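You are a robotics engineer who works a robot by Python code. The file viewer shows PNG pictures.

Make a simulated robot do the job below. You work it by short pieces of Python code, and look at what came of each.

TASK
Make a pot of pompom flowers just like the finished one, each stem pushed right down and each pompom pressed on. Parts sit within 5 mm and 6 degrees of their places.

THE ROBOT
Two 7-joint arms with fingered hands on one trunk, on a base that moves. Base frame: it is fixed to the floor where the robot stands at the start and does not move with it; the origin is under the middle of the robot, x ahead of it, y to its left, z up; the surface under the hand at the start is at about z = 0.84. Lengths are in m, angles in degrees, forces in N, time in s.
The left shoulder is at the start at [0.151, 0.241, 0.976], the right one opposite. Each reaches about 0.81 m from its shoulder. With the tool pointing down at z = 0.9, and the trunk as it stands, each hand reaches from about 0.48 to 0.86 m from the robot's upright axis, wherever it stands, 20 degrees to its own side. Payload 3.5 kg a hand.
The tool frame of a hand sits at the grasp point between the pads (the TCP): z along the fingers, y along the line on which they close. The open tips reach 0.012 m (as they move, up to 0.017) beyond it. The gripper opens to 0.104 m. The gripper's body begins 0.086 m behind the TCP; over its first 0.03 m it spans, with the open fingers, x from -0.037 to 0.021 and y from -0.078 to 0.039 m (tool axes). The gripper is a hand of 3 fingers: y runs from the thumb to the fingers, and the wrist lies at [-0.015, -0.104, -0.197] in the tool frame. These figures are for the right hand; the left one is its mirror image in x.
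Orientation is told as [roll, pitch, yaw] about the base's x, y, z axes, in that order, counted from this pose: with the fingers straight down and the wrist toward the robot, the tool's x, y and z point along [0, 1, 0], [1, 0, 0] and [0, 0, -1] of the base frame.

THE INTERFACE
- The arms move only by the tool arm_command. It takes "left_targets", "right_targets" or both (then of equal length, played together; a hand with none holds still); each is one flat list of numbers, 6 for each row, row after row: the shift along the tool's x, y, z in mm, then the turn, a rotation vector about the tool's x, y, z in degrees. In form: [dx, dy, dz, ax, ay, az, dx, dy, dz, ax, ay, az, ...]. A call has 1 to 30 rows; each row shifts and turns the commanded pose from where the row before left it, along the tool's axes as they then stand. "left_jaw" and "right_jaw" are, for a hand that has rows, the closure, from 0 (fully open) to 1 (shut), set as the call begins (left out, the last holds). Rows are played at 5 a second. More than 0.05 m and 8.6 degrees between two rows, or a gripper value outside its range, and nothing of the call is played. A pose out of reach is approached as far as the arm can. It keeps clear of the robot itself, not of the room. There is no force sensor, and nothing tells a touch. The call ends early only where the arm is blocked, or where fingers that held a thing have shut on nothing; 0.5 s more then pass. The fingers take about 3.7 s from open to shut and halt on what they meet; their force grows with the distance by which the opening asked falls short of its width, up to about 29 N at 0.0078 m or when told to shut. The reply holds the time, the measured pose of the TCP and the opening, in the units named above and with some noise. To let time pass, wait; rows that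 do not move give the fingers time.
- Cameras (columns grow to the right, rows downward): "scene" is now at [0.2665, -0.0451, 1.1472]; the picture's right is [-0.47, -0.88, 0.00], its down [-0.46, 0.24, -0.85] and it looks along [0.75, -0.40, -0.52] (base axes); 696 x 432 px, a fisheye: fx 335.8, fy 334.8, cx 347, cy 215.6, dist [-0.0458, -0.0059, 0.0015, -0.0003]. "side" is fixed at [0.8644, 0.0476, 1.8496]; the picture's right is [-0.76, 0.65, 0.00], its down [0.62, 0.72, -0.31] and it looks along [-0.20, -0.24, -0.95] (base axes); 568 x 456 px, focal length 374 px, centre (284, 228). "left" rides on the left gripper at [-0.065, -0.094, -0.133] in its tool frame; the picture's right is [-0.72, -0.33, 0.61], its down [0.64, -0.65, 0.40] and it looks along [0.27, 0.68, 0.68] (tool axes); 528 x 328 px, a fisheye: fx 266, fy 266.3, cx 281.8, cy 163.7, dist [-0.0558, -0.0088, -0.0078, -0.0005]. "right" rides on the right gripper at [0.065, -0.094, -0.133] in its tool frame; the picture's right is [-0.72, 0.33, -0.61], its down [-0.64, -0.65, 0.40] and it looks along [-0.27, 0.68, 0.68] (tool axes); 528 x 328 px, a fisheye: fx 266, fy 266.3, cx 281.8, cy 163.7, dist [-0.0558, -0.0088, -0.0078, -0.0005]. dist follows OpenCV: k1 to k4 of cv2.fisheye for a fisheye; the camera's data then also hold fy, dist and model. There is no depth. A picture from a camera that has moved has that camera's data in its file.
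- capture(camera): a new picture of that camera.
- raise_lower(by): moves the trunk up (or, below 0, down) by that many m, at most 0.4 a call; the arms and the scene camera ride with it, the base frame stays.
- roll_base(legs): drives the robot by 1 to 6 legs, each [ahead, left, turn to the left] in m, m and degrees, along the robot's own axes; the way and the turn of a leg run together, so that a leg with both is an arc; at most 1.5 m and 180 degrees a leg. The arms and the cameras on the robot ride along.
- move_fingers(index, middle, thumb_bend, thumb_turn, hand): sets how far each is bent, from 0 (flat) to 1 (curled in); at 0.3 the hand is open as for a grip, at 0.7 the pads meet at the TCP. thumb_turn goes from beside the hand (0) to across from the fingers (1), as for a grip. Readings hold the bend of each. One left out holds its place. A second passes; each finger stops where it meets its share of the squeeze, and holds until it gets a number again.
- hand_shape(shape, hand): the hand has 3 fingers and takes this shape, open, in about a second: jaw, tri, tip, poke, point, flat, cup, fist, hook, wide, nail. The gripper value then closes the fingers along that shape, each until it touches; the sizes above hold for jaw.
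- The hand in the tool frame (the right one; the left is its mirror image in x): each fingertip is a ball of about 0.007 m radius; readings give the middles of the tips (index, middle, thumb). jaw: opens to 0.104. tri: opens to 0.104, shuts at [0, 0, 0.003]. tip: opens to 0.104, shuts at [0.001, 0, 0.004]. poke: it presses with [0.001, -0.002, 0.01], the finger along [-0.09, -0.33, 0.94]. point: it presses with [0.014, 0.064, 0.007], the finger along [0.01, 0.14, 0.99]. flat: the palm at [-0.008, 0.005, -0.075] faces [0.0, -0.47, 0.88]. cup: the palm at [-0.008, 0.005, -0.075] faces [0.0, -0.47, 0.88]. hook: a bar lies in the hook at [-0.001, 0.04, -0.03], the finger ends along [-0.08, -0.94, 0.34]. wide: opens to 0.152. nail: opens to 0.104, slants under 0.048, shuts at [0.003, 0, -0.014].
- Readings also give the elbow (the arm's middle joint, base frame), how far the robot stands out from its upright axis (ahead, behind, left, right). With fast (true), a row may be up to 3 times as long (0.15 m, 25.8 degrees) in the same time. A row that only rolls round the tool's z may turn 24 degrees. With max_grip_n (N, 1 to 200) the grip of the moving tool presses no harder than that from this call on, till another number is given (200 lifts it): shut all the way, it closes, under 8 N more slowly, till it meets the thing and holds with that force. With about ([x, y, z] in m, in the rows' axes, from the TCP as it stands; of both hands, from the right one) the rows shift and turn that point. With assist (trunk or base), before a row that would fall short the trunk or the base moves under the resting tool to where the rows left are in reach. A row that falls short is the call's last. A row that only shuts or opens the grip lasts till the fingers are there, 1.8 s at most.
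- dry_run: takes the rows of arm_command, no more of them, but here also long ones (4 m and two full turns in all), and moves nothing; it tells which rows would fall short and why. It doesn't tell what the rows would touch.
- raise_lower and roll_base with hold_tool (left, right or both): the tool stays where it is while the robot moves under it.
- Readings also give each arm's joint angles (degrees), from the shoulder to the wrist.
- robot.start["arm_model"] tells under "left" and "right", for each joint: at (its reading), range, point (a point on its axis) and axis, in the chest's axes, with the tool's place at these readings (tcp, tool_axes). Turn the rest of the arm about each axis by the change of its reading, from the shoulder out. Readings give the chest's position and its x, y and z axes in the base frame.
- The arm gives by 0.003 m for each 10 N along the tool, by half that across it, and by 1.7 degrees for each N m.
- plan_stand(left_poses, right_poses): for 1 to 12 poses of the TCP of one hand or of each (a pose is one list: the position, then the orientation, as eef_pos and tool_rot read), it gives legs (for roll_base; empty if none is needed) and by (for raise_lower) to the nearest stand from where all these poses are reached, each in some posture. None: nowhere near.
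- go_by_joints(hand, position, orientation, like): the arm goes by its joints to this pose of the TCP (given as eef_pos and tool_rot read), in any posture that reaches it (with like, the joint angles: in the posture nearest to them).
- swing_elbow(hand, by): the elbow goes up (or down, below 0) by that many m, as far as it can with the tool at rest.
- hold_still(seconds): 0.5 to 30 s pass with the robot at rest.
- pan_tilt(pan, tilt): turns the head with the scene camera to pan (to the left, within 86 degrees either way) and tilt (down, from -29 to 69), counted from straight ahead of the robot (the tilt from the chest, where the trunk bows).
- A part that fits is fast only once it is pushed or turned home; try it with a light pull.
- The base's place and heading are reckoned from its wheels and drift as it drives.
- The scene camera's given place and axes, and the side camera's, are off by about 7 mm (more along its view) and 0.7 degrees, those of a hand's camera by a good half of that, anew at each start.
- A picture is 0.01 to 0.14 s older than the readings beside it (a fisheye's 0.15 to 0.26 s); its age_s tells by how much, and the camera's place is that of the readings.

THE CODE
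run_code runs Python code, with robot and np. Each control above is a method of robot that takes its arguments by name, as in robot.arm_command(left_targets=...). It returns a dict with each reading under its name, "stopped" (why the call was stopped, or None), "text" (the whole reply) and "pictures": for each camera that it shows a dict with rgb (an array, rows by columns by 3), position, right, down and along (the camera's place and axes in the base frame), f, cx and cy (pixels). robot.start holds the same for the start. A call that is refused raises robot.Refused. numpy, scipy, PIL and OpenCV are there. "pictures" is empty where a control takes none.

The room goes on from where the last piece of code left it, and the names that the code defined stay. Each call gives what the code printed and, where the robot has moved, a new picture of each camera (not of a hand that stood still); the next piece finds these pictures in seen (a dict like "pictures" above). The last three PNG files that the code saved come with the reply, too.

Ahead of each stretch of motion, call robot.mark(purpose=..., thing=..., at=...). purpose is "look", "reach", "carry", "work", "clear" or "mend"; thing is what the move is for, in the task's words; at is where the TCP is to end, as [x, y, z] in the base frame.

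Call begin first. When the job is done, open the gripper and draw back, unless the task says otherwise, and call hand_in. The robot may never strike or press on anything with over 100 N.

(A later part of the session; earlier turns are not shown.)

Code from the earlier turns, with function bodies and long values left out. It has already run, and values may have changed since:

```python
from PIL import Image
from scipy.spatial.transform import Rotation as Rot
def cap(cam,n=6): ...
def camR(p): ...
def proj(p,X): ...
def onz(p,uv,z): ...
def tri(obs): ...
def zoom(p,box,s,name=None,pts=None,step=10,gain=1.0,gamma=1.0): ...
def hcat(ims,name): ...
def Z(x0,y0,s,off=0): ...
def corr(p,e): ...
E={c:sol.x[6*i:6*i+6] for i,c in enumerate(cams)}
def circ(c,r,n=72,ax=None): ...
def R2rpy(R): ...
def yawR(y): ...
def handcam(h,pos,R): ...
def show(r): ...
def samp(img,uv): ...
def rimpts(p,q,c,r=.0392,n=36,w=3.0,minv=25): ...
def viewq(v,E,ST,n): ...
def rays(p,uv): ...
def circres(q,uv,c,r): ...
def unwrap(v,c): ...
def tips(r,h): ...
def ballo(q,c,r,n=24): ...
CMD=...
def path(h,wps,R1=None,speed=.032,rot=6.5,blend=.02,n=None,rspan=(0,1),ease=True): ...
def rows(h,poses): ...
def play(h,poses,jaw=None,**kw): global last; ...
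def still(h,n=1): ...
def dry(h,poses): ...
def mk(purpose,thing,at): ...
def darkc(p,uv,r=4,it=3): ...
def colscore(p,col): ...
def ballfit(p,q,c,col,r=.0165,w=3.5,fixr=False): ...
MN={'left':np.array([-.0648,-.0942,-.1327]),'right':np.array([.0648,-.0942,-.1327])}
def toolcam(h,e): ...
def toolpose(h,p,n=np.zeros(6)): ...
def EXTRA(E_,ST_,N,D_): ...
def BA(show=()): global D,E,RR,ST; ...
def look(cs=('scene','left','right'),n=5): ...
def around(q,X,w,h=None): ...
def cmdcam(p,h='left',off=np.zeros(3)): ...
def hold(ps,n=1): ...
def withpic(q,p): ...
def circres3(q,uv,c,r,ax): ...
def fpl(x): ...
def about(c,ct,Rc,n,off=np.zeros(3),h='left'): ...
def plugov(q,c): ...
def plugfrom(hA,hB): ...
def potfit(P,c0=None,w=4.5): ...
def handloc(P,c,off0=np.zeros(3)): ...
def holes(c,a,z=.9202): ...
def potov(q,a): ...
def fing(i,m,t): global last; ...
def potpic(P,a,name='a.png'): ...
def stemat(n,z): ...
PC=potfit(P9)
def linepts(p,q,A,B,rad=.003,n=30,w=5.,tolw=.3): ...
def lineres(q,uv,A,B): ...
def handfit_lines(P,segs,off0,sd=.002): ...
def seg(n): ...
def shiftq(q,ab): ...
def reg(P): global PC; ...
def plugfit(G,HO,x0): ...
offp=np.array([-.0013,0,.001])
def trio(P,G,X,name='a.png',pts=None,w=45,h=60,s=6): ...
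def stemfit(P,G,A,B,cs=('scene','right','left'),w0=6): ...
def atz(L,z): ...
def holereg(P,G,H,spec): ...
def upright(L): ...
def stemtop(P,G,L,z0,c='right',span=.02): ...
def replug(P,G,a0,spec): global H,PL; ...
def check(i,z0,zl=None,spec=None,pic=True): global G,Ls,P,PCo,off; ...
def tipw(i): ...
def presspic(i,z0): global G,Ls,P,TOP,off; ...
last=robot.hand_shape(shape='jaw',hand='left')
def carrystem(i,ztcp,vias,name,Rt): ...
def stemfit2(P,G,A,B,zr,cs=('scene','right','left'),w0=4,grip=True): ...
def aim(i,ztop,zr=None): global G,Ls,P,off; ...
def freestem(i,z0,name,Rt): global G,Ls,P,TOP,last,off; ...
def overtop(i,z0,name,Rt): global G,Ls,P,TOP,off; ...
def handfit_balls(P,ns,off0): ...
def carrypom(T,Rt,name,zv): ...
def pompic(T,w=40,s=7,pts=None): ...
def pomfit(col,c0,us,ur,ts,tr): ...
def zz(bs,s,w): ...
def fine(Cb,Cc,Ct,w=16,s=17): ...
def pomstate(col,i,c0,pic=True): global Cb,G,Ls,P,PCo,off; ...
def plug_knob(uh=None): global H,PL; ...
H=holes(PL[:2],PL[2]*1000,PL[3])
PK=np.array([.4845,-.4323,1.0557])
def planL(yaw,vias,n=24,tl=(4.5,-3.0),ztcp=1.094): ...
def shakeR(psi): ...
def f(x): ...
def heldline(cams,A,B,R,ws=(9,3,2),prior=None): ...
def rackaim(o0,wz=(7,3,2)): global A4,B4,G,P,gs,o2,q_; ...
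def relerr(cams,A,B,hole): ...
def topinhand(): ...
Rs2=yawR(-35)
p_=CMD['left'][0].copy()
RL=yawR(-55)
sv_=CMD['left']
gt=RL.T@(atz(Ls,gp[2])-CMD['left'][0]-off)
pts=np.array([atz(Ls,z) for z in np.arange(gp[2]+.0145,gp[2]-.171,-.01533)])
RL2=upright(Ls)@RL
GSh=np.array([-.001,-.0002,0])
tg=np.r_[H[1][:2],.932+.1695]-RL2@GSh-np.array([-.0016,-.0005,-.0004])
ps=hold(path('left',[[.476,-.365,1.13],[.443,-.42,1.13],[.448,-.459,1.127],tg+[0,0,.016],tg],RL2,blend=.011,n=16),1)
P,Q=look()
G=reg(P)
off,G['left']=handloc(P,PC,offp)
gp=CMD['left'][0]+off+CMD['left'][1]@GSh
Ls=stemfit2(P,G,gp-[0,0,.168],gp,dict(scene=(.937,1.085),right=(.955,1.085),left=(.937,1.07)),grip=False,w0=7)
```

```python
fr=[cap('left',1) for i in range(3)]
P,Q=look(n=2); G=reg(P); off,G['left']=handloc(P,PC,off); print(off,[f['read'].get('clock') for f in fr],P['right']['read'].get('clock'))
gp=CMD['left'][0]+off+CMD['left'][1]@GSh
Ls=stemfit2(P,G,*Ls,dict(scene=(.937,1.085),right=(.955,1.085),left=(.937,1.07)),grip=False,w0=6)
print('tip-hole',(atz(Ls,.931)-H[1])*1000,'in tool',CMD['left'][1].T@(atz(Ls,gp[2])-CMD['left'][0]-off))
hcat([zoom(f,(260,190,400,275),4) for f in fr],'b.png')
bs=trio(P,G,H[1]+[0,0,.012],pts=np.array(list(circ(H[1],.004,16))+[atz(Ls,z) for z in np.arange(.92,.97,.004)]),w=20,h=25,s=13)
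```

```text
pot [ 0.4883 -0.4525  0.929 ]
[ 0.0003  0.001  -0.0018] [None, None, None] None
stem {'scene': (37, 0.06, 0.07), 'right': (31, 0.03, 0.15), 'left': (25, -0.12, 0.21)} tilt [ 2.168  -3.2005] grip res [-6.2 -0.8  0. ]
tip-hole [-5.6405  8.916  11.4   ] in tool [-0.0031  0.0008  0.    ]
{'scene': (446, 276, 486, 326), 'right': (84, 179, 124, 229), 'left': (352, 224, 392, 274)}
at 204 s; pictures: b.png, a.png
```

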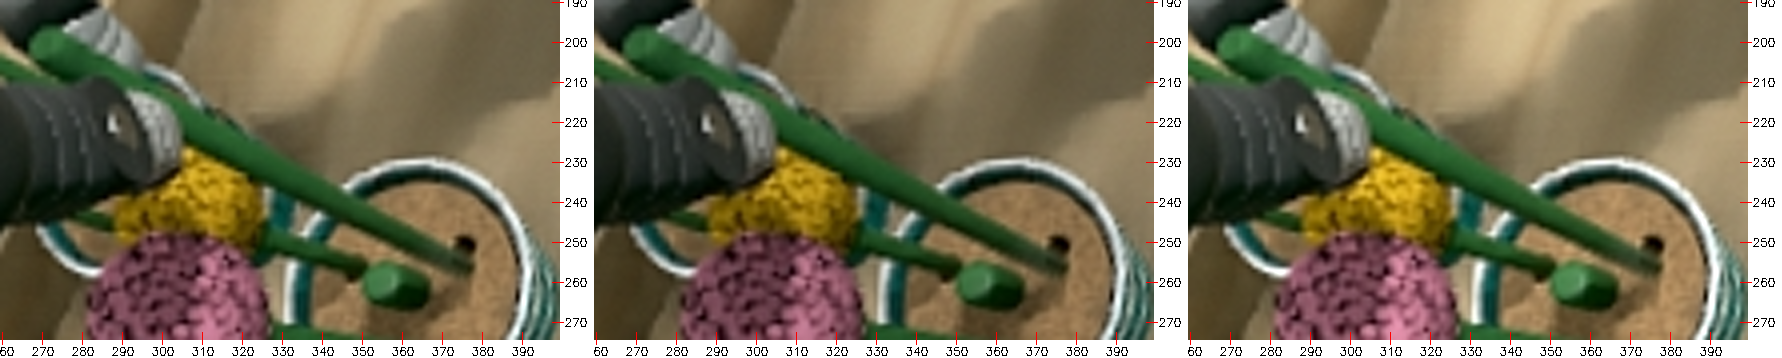

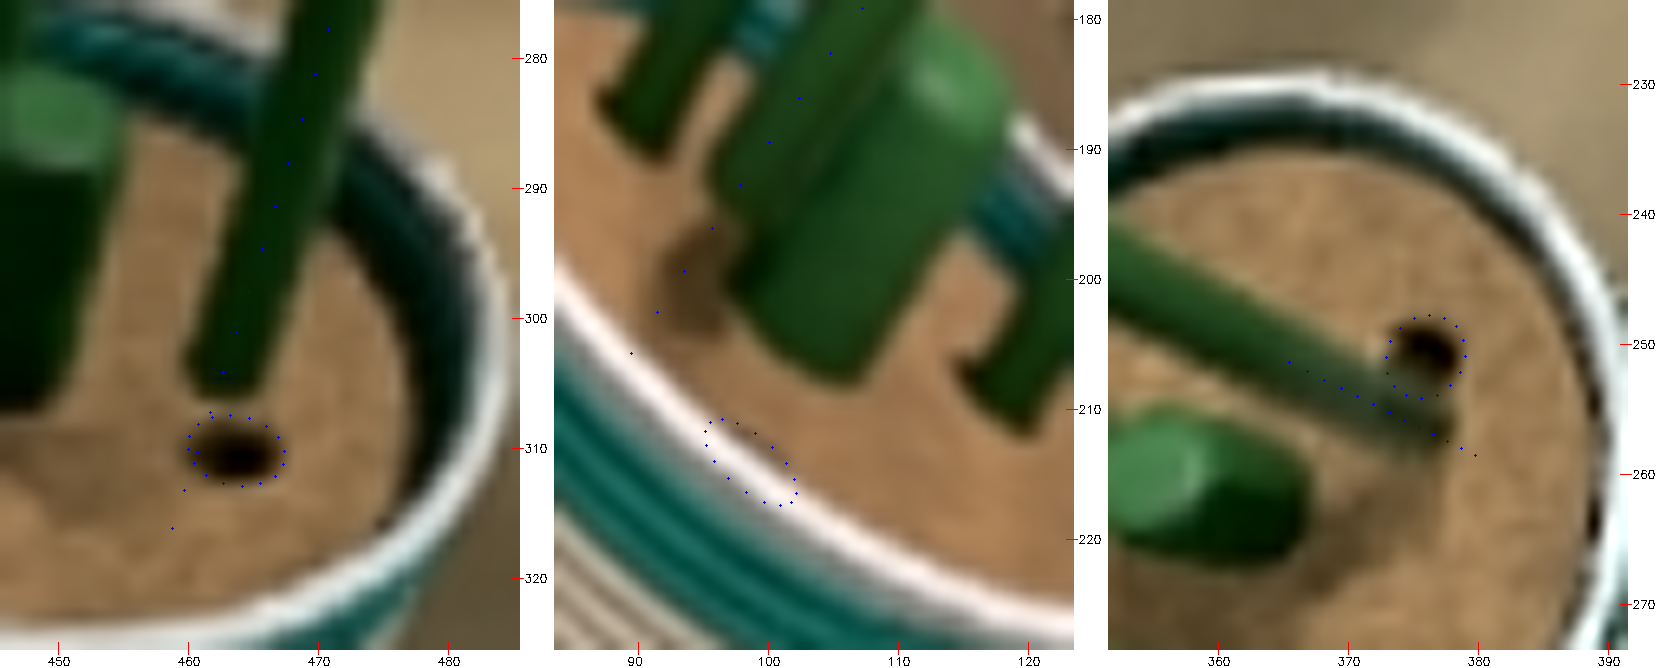

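```python
zs,zr,zl=[Z(bs[c][0],bs[c][1],13,i*(40*13+34)) for i,c in enumerate(['scene','right','left'])]
zt=tri([(G['scene'],zs(221,385)),(G['right'],zr(735,200))]); print(zt)
HT=H[1].copy()
play('left',hold(about(atz(Ls,zt[0][2]),np.r_[HT[:2],.9255]+[.0012,.0008,-.0015],upright(Ls),3,off)))
def aim2(ztop,z0=.932):
    global P,G,off,Ls,bs
    P,Q=look(n=3); G=reg(P); off,G['left']=handloc(P,PC,off); print(off)
    gp=CMD['left'][0]+off+CMD['left'][1]@GSh
    Ls=stemfit2(P,G,HT+[0,0,.006],gp,dict(scene=(z0,ztop),right=(.955,ztop),left=(z0,ztop-.015)),grip=False,w0=6)
    print('tip-hole',(atz(Ls,.923)-HT)*1000,'in tool',CMD['left'][1].T@(atz(Ls,gp[2])-CMD['left'][0]-off))
    bs=trio(P,G,H[1]+[0,0,.012],pts=np.array(list(circ(HT,.004,16))+[atz(Ls,z) for z in np.arange(.92,.97,.004)]),w=20,h=25,s=13)
    trio(P,G,gp-[0,0,.005],'b.png',w=50,h=45,s=6)
GSh=np.array([-.003,.0008,0]); aim2(1.08)
```

```text
(array([ 0.4669, -0.4581,  0.9348]), [array([ 0. , -0.1]), array([-0.1,  0. ])])
left t 204.4 stop None pos [0.4751, -0.4645, 1.0913] err mm [-0.3 -0.1 -0.1] rot [-1.0, -4.2, -54.8] cmd [ -1.   -4.2 -55. ] open 0.0
   tips [[-0.0007, 0.0096, 0.0042], [0.0087, -0.0035, -0.0569], [-0.0011, -0.0083, 0.003]] elbow [0.4853, -0.1216, 1.1426] q [142.8, 4.6, -66.7, 81.4, 88.2, -89.9, 48.2] chest [0.1472, -0.2536, 0.9843]
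pot [ 0.4882 -0.4524  0.9291]
[-0.0024  0.0025 -0.    ]
stem {'scene': (36, 0.16, 0.11), 'right': (32, 0.06, 0.16), 'left': (26, -0.49, 0.43)} tilt [ 0.9497 -0.6967] grip res [-4.  -2.4  0. ]
tip-hole [-2.0171  2.6371  3.4   ] in tool [-0.0022  0.0035  0.0002]
{'scene': (446, 276, 486, 326), 'right': (84, 178, 124, 228), 'left': (353, 228, 393, 278)}
{'scene': (449, 106, 549, 196), 'right': (166, 9, 266, 99), 'left': (242, 167, 342, 257)}
at 204 s; pictures: scene, left, side, a.png, b.png
```

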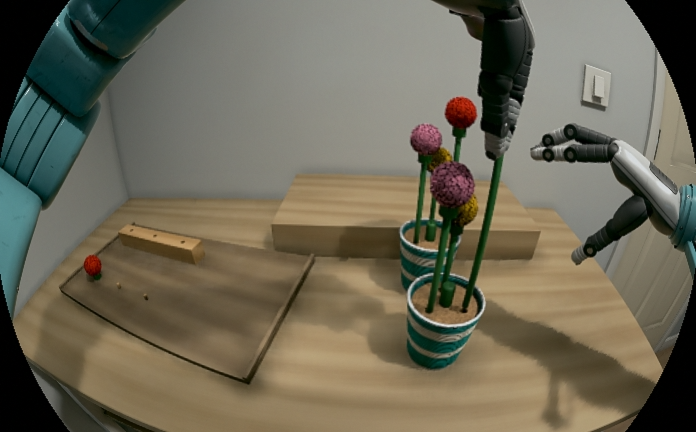

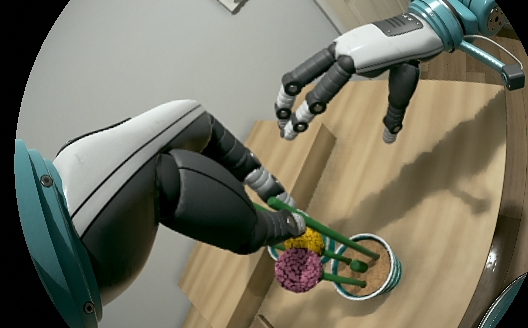

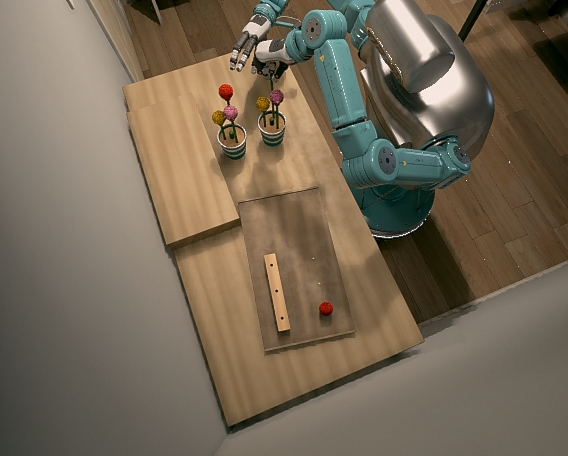

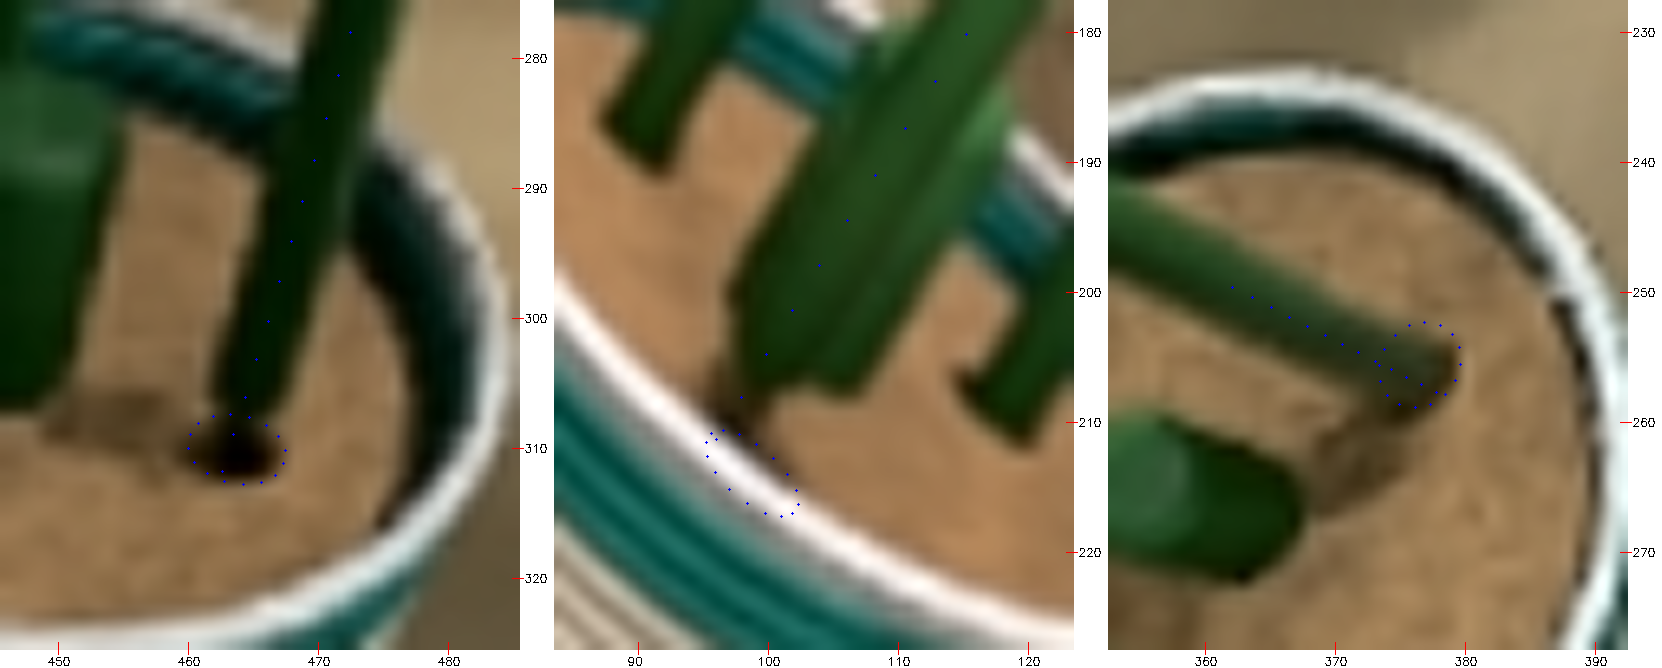

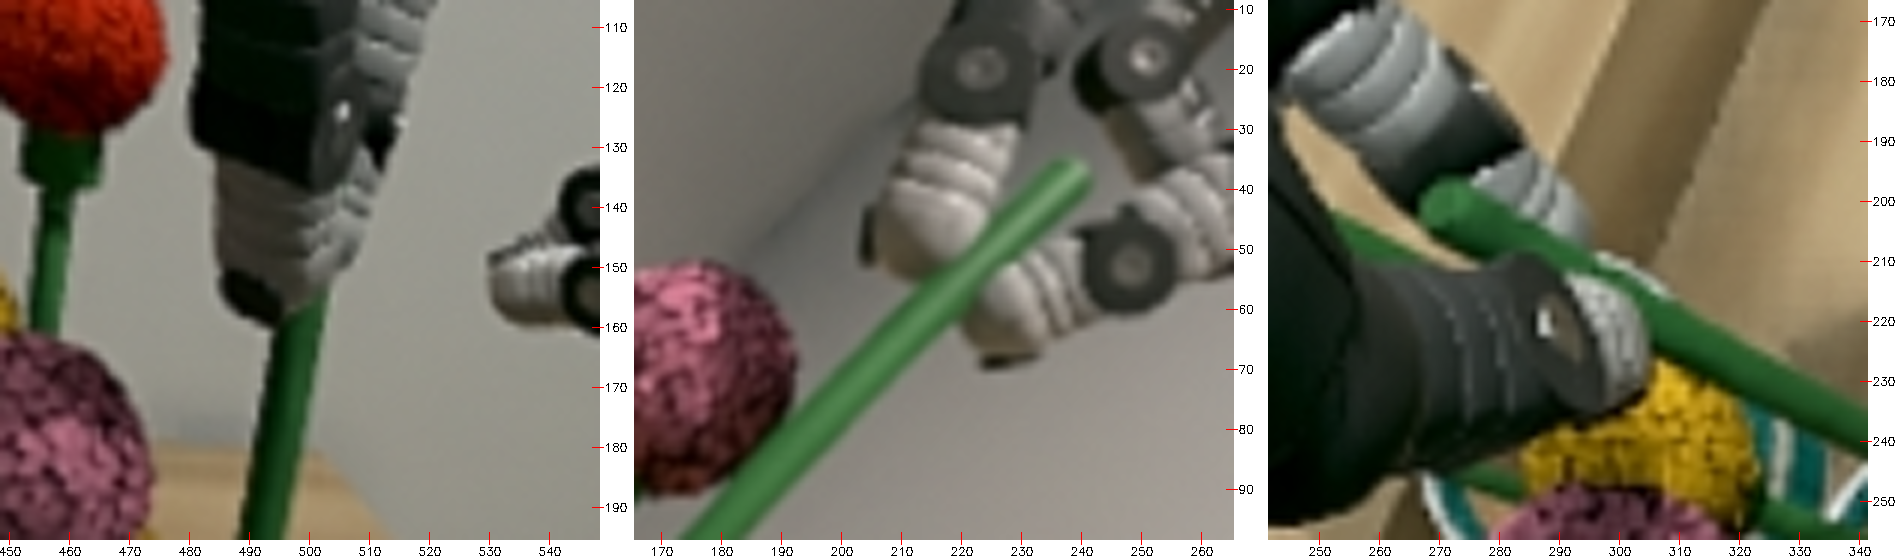

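```python
r=robot.hold_still(seconds=.5); print(r['clock'],r['left_fingertips'],r['left_eef_pos'],r['left_tool_rot'])
aim2(1.078,.93)
```

```text
204.9 [[-0.0007, 0.0096, 0.0042], [0.0087, -0.0035, -0.0569], [-0.0011, -0.0083, 0.003]] [0.4751, -0.4646, 1.0914] [-1.1, -4.0, -54.9]
pot [ 0.4883 -0.4525  0.9289]
[-0.0009  0.0008 -0.0018]
stem {'scene': (36, 0.05, 0.08), 'right': (32, 0.03, 0.15), 'left': (27, -0.1, 0.2)} tilt [ 0.2852 -0.0103] grip res [-5.5 -0.8  0. ]
tip-hole [-0.024   0.6619  3.4   ] in tool [-0.0025  0.0012  0.    ]
{'scene': (446, 276, 486, 326), 'right': (84, 179, 124, 229), 'left': (353, 229, 393, 279)}
{'scene': (449, 107, 549, 197), 'right': (166, 12, 266, 102), 'left': (242, 167, 342, 257)}
at 205 s; pictures: scene, side, a.png, b.png
```

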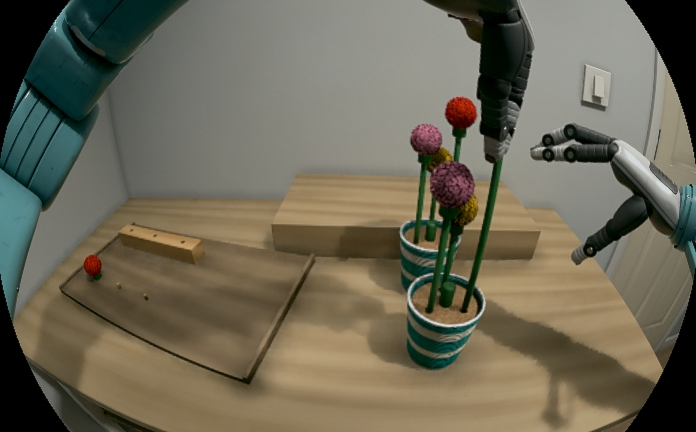

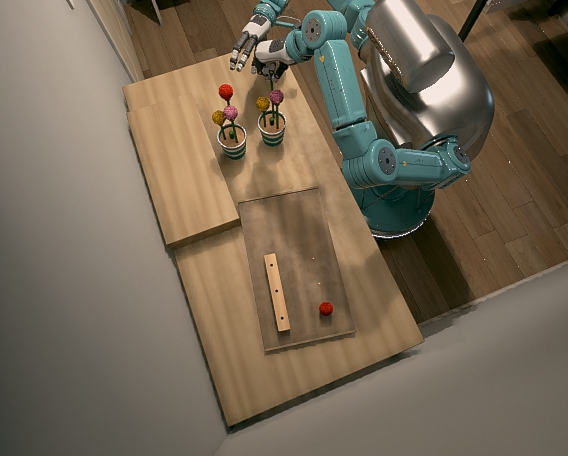

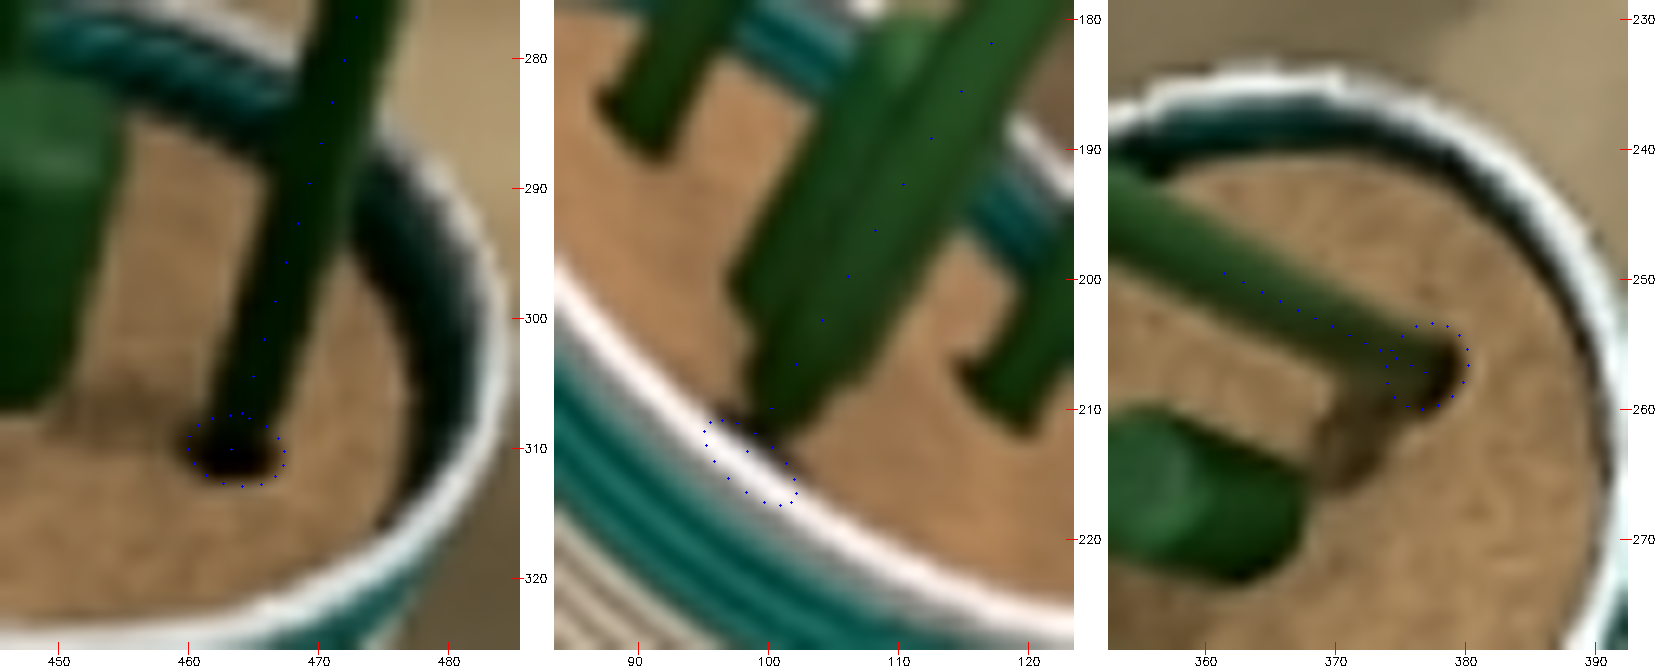

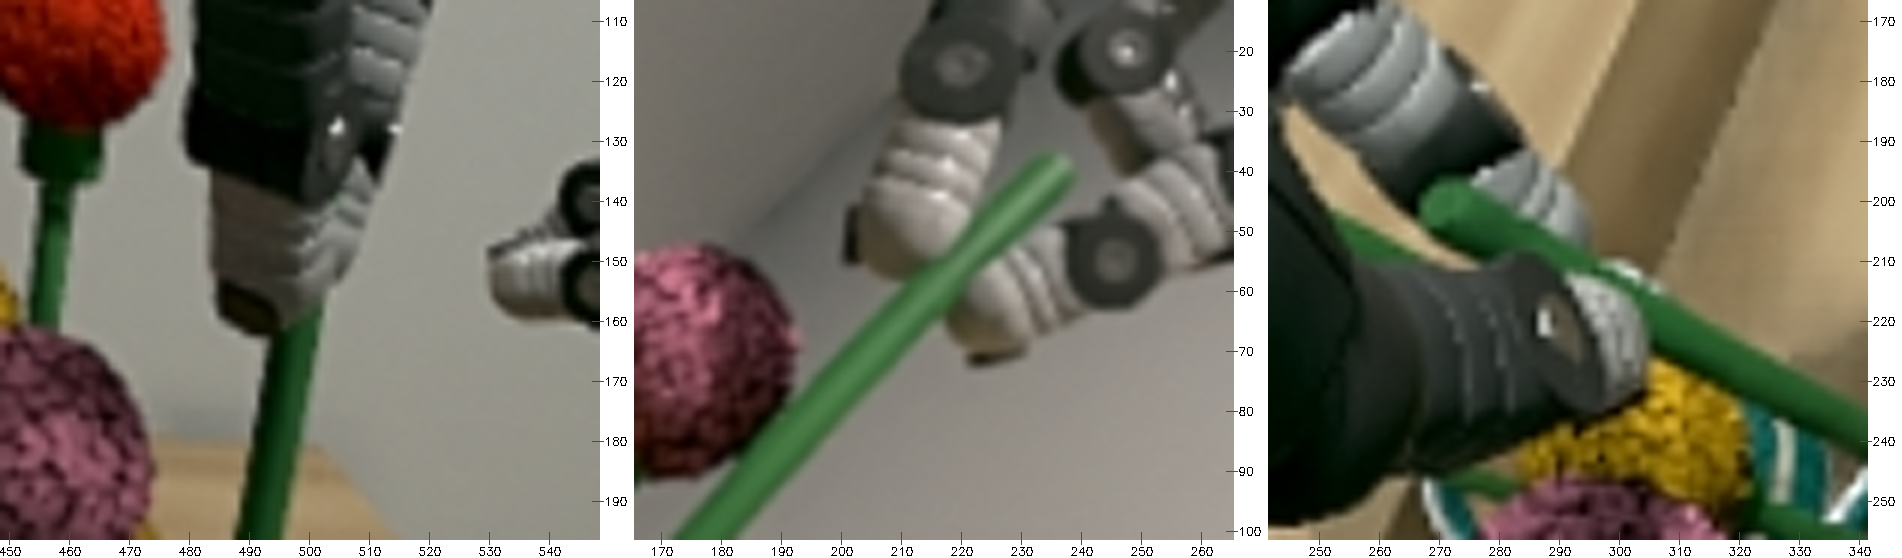

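```python
p_,R_=CMD['left'][0].copy(),CMD['left'][1].copy()
print('top',stemtop(P,G,Ls,1.107))
mk('work','long stem',p_-[0,0,.035])
play('left',hold([(p_+[0,-.0006,-d],R_) for d in (.0015,.004,.007,.010)],2))
aim2(1.068,.93); print('top',stemtop(P,G,Ls,1.097))
```

```text
Traceback (most recent call last):
  File "code131", line 3, in <module>
    print('top',stemtop(P,G,Ls,1.107))
                ~~~~~~~^^^^^^^^^^^^^^
  File "code47", line 7, in stemtop
    i=np.where(g>.12)[0][-1]; lo=Rr[max(i-12,0)]; hi=Rr[min(i+16,len(z)-1)]
      ~~~~~~~~~~~~~~~~~~^^^^
IndexError: index -1 is out of bounds for axis 0 with size 0
at 205 s; pictures: none, as the robot has not moved
```

```python
def top2(z0,span=.012):
    z=np.arange(z0-span,z0+span,.0002); U=proj(G['right'],np.array([atz(Ls,t) for t in z])); I=P['right']['rgbf']; g=samp(I[...,1]-I[...,0],U)
    k=np.where(g>(g.max()+g.min())/2)[0]; return round(z[k[-1]],4),round(float(g.max()),1)
print(Ls,'top',top2(1.107))
p_,R_=CMD['left'][0].copy(),CMD['left'][1].copy()
mk('work','long stem',p_-[0,0,.035])
play('left',hold([(p_+[0,-.0006,-d],R_) for d in (.0015,.004,.007,.010)],2))
aim2(1.068,.93); print('top',top2(1.097))
```

```text
(array([ 0.4724, -0.4659,  0.9256]), array([ 0.4732, -0.466 ,  1.0897])) top (np.float64(1.1088), 38.8)
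left t 206.3 stop None pos [0.474, -0.4632, 1.0807] err mm [-1.4  1.8 -0.7] rot [-1.1, -4.0, -54.9] cmd [ -1.   -4.2 -55. ] open 0.0
   tips [[-0.0008, 0.0068, 0.0033], [0.0086, -0.0018, -0.0561], [0.0013, -0.0055, 0.0017]] elbow [0.4883, -0.1194, 1.1378] q [141.7, 5.0, -67.2, 83.4, 87.5, -89.3, 49.5] chest [0.147, -0.2537, 0.9843]
pot [ 0.4882 -0.4525  0.929 ]
[-0.0023  0.0004 -0.0015]
stem {'right': (2, 0.0, 0.0), 'left': (1, -0.0, 0.0)} tilt [13.7952 12.962 ] grip res [50.6 28.4  0. ]
tip-hole [18.2292 -6.0585  3.4   ] in tool [ 0.0611  0.0093 -0.0004]
{'scene': (446, 276, 486, 326), 'right': (84, 179, 124, 229), 'left': (349, 229, 389, 279)}
{'scene': (449, 120, 549, 210), 'right': (158, 21, 258, 111), 'left': (242, 167, 342, 257)}
top (np.float64(1.109), -4.7)
at 207 s; pictures: scene, left, side, a.png, b.png
```

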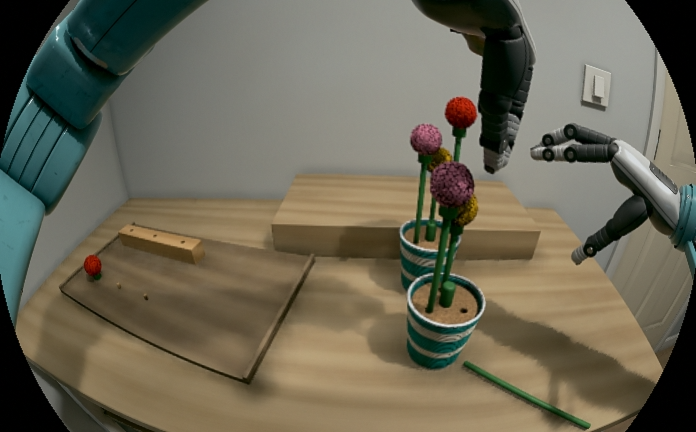

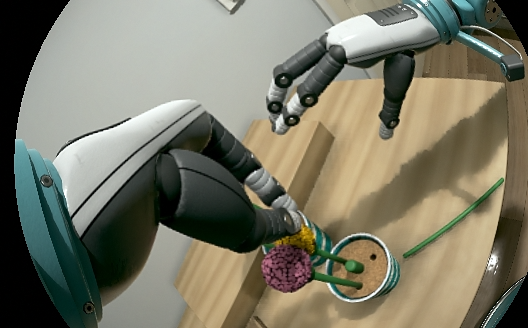

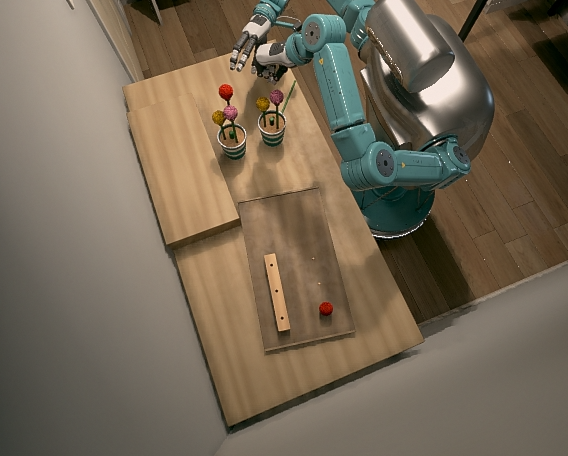

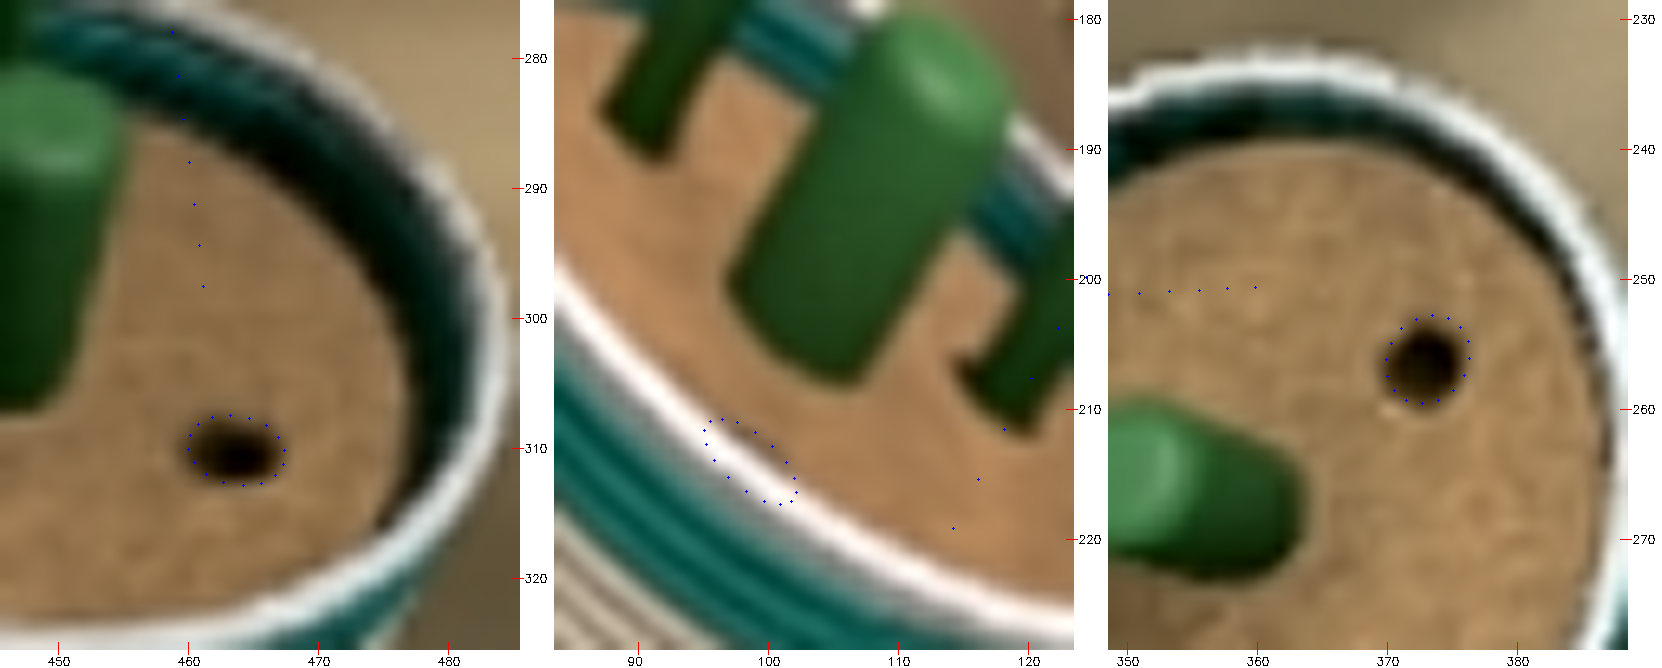

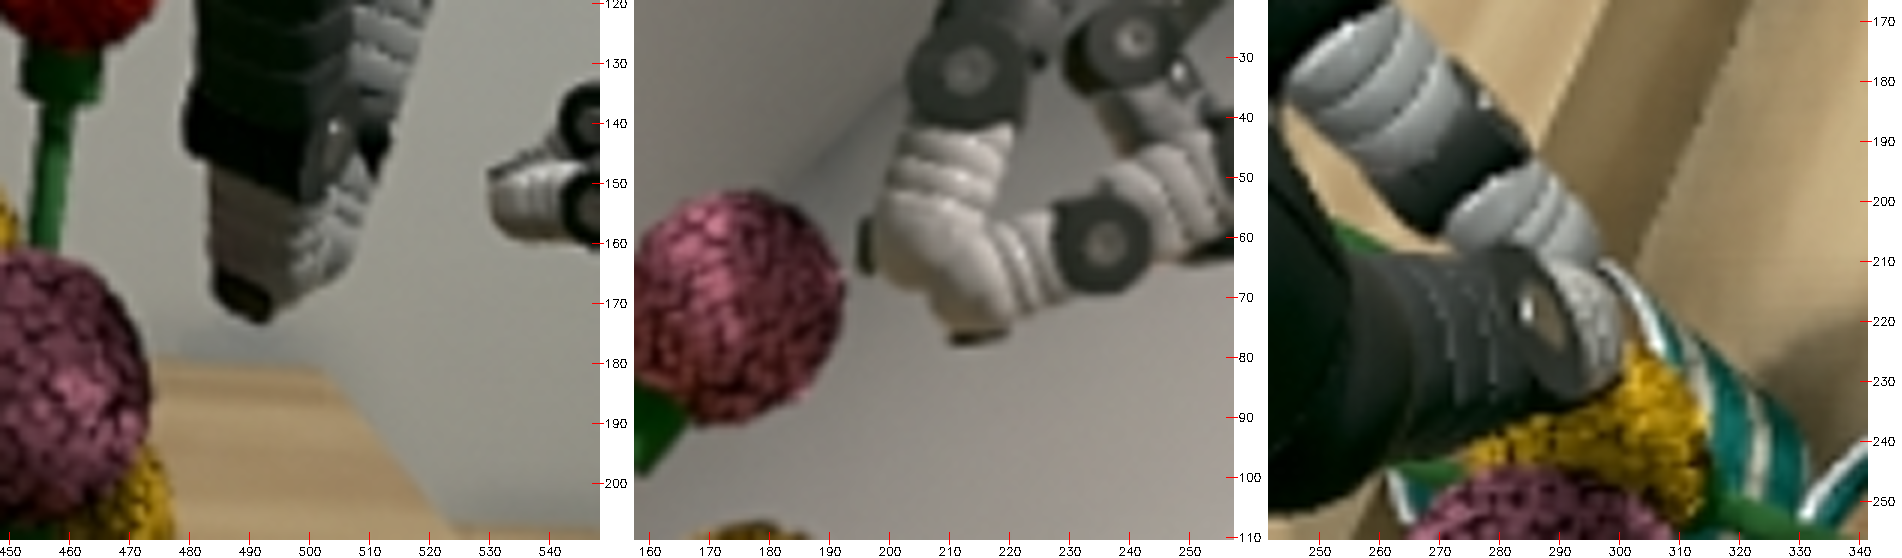

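```python
P,Q=look(n=3); G=reg(P); off,G['left']=handloc(P,PC,off); S_=cap('side',4); qs=corr(S_,E['side'])
Image.fromarray(P['right']['rgb']).save('c.png')
hcat([zoom(P['scene'],(400,300,680,432),4),zoom(P['left'],(330,120,528,328),4)],'a.png'); zoom(S_,(200,0,400,180),6,'b.png');
```

```text
pot [ 0.4882 -0.4525  0.929 ]
at 207 s; pictures: c.png, a.png, b.png
```

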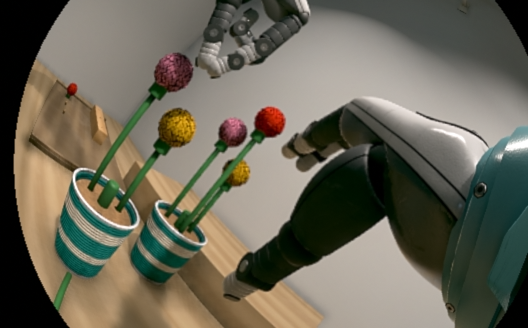

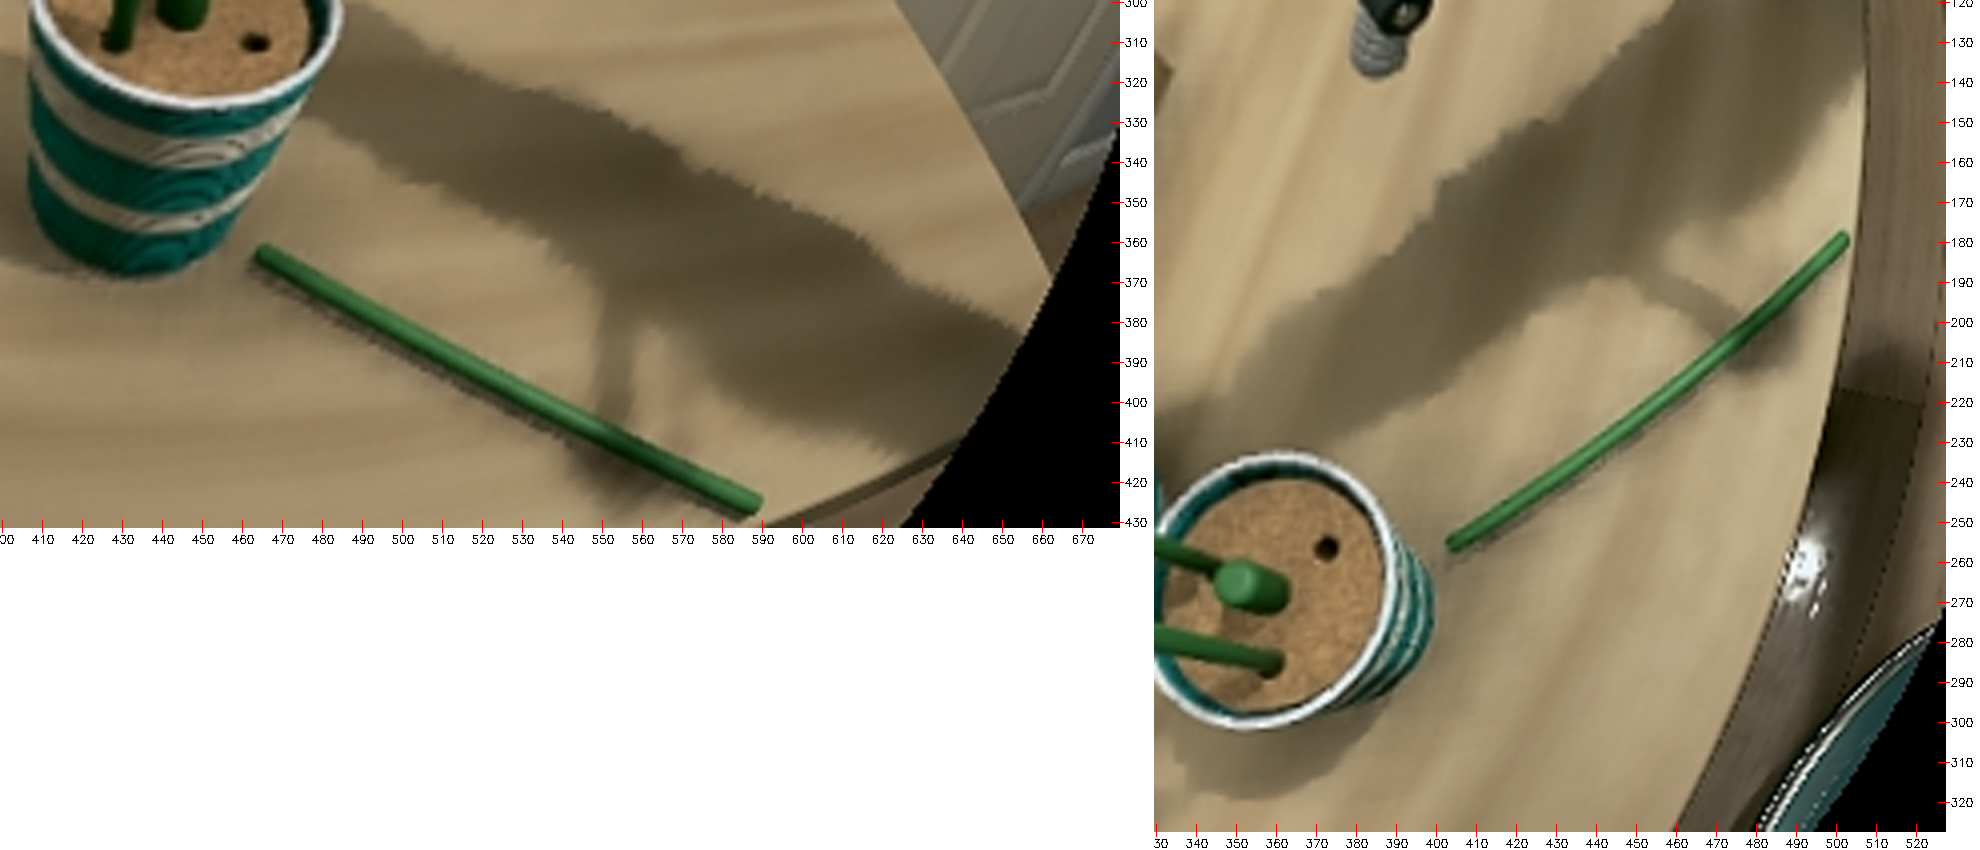

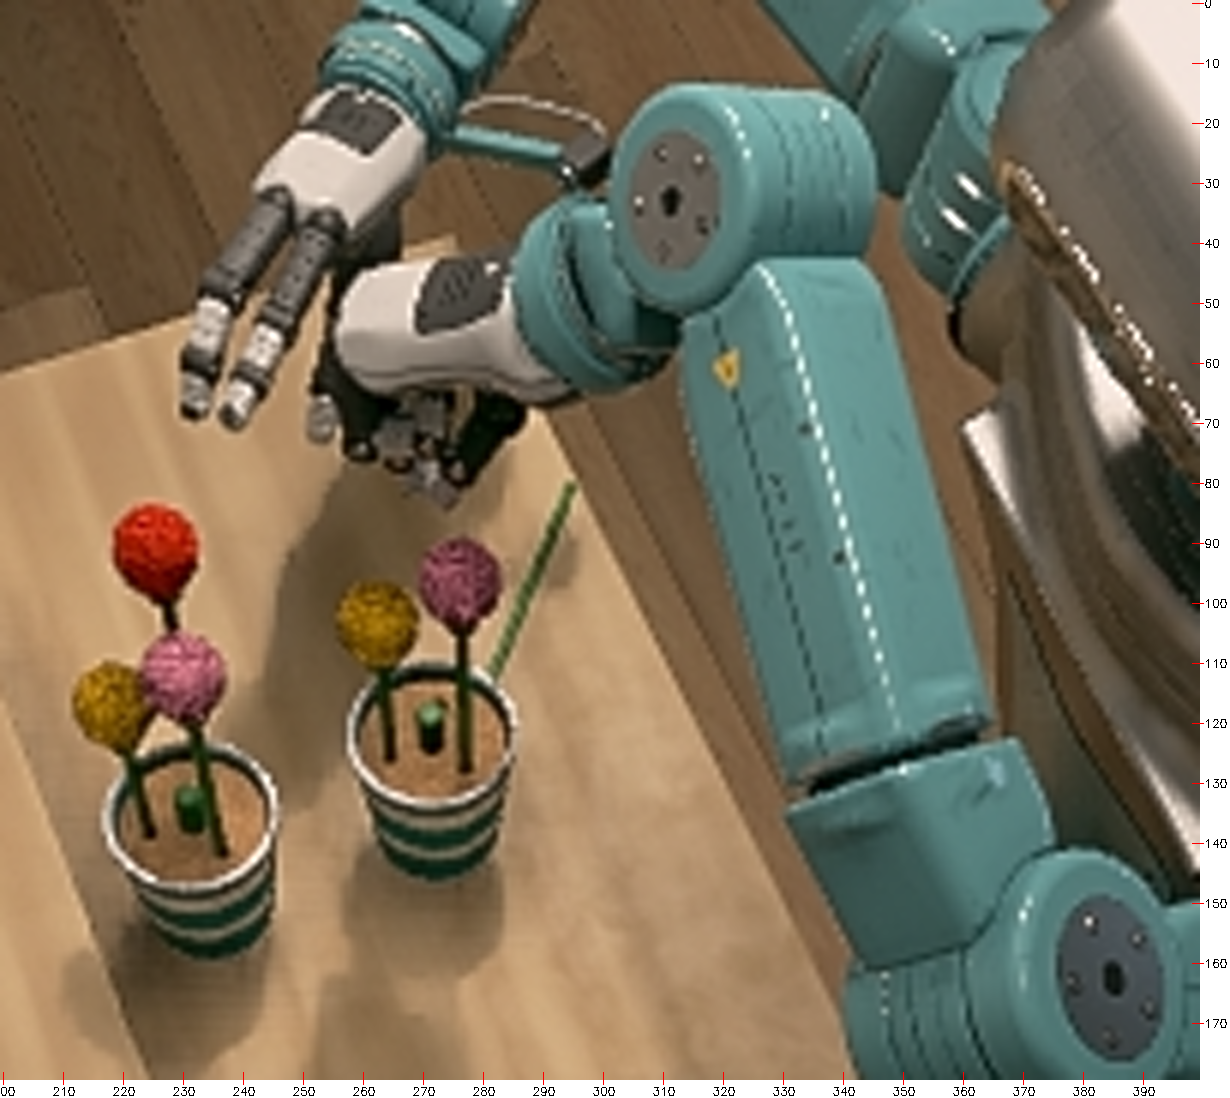

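```python
zc_=Z(400,300,4); zl_=Z(330,120,4,1154); zs_=Z(200,0,6)
A_=tri([(G['scene'],zc_(757,506)),(G['left'],zl_(1845,237)),(qs,zs_(572,484))]); B_=tri([(G['scene'],zc_(259,252)),(G['left'],zl_(1451,546))]); print(A_,B_,np.linalg.norm(A_[0]-B_[0]))
for q,u1,u2 in [(G['scene'],zc_(757,506),zc_(259,252)),(G['left'],zl_(1845,237),zl_(1451,546))]:
    a,b=onz(q,np.array(u1),.8432),onz(q,np.array(u2),.8432); print(a,b,np.linalg.norm(a-b))
print('side A',onz(qs,np.array(zs_(572,484)),.8432))
Ed=[onz(G['scene'],np.array(zc_(*u)),.8397) for u in ((765,526),(860,480),(958,436))]+[onz(G['left'],np.array(zl_(*u)),.8397) for u in ((1866,100),(1858,240),(1830,400),(1765,620),(1680,825))]+[onz(qs,np.array(zs_(*u)),.8397) for u in ((540,412),(580,485),(700,715),(880,1065))]
print(np.round(Ed,4))
print(MN['right'],E['right'],E['left']); qr0=cmdcam(P['right'],'right'); print(G['right']['position']-qr0['position'],np.degrees(Rot.from_matrix(camR(qr0).T@camR(G['right'])).as_rotvec()))
print({k:v for k,v in last.items() if k.startswith('right')})
```

```text
(array([ 0.2955, -0.5711,  0.8424]), [array([-1.8,  0.5]), array([ 0.2, -0.6]), array([-0. , -0.5])]) (array([ 0.4541, -0.4785,  0.8439]), [array([-0.1, -0. ]), array([ 0.1, -0.1])]) 0.18371687954092836
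[ 0.2943 -0.5731  0.8432] [ 0.4544 -0.479   0.8432] 0.18573251049362502
[ 0.2962 -0.57    0.8432] [ 0.4544 -0.4785  0.8432] 0.18272020874650724
side A [ 0.2971 -0.5693  0.8432]
[[ 0.2868 -0.5744  0.8397]
 [ 0.2752 -0.616   0.8397]
 [ 0.2578 -0.6644  0.8397]
 [ 0.2728 -0.6237  0.8397]
 [ 0.2899 -0.5693  0.8397]
 [ 0.3092 -0.514   0.8397]
 [ 0.3339 -0.4428  0.8397]
 [ 0.3542 -0.3743  0.8397]
 [ 0.2774 -0.6192  0.8397]
 [ 0.2922 -0.5681  0.8397]
 [ 0.339  -0.4173  0.8397]
 [ 0.4049 -0.2089  0.8397]]
[ 0.0648 -0.0942 -0.1327] [ 0.0023  0.0036 -0.0046  0.0021 -0.0016  0.0065] [ 0.0019  0.0003  0.0046 -0.0068  0.0013 -0.0031]
[-0.0003  0.0007 -0.0016] [-0.0803  0.185   0.2135]
{'right_eef_pos': [0.4769, -0.5747, 1.0248], 'right_tool_rot': [0.2, -50.1, 23.8], 'right_opening': 0.104, 'right_shape': 'jaw', 'right_bend': [0.3, 0.3, 0.3, 0.97], 'right_fingertips': [[0.0059, 0.0586, 0.0035], [-0.0098, 0.0595, 0.0041], [0.0004, -0.0592, 0.0014]], 'right_joint angles': [124.2, 83.9, -81.4, 131.2, 87.1, -18.6, 17.7], 'right_elbow': [0.0396, -0.7865, 0.9931]}
at 207 s; pictures: none, as the robot has not moved
```

```python
TZ=.8397
SA=np.array([.2960,-.5703,TZ+.0035]); SB=np.array([.4544,-.4786,TZ+.0035]); ua=(SB-SA)/np.linalg.norm(SB-SA); hd=np.degrees(np.arctan2(ua[1],ua[0])); print(hd)
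Ea=np.array([.2905,-.5692,TZ]); Eb=np.array([.3342,-.4400,TZ]); ue=(Eb-Ea)/np.linalg.norm(Eb-Ea); ne=np.array([-ue[1],ue[0],0])
def RRt(yaw,th=0,lean=0): return yawR(yaw)@Rot.from_euler('y',th,degrees=True).as_matrix()@Rot.from_euler('x',lean,degrees=True).as_matrix()
print(np.round(RRt(-25,90),2))
R1=RRt(hd+90); g1=SA+ua*.016; t1=np.r_[g1[:2],TZ+.0112]
ps=hold(path('right',[[.38,-.585,.96],t1+[0,0,.035]],R1,blend=.02,n=19,rspan=(0,.95)),2)
print(len(ps),robot.dry_run(right_targets=rows('right',ps))['text'],max(np.linalg.norm(np.array(rows('right',ps)).reshape(-1,6)[:,3:],axis=1)))
for p,R in ps[::3]: print(np.round(p,3),'fing',np.round(p+R@[0,.07,0],3),'wrist',np.round(p+R@[-.015,-.104,-.197],3),'cam',np.round(p+R@MN['right'],3))
t2=t1+ne*.04
key=ps[3::4]+[(t1,R1),(t2,RRt(100)),(t2+[0,0,.06],RRt(100)),(np.array([.33,-.58,1.02]),RRt(60,30)),(np.array([.39,-.57,1.10]),RRt(15,60)),(np.array([.44,-.535,1.125]),RRt(-25,90)),(np.r_[H[1][:2],1.11],RRt(-25,90)),(np.r_[H[1][:2],1.055],RRt(-25,90))]
print(robot.dry_run(right_targets=rows('right',key))['text'])
```

```text
30.067156950735317
[[ 0.    0.91  0.42]
 [ 0.   -0.42  0.91]
 [ 1.    0.   -0.  ]]
21 every row is in reach
right fingertips at the last pose, as now bent (base frame): [[0.276, -0.514, 0.882], [0.29, -0.505, 0.881], [0.339, -0.613, 0.883]] 7.87683583363269
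[ 0.474 -0.575  1.024] fing [ 0.514 -0.554  1.077] wrist [ 0.285 -0.683  1.074] cam [ 0.3   -0.588  1.038]
[ 0.451 -0.578  1.009] fing [ 0.489 -0.543  1.057] wrist [ 0.289 -0.713  1.08 ] cam [ 0.284 -0.622  1.033]
[ 0.418 -0.581  0.986] fing [ 0.444 -0.529  1.024] wrist [ 0.306 -0.742  1.092] cam [ 0.272 -0.667  1.031]
[ 0.381 -0.583  0.958] fing [ 0.389 -0.518  0.983] wrist [ 0.334 -0.745  1.104] cam [ 0.274 -0.7    1.033]
[ 0.349 -0.575  0.927] fing [ 0.336 -0.507  0.939] wrist [ 0.363 -0.71   1.104] cam [ 0.29  -0.702  1.032]
[ 0.324 -0.567  0.901] fing [ 0.293 -0.504  0.903] wrist [ 0.38  -0.662  1.095] cam [ 0.305 -0.685  1.028]
[ 0.31  -0.562  0.886] fing [ 0.275 -0.502  0.886] wrist [ 0.375 -0.645  1.083] cam [ 0.301 -0.676  1.019]
every row is in reach
right fingertips at the last pose, as now bent (base frame): [[0.526, -0.489, 1.06], [0.528, -0.488, 1.043], [0.42, -0.44, 1.054]]
at 207 s; pictures: scene, side
```

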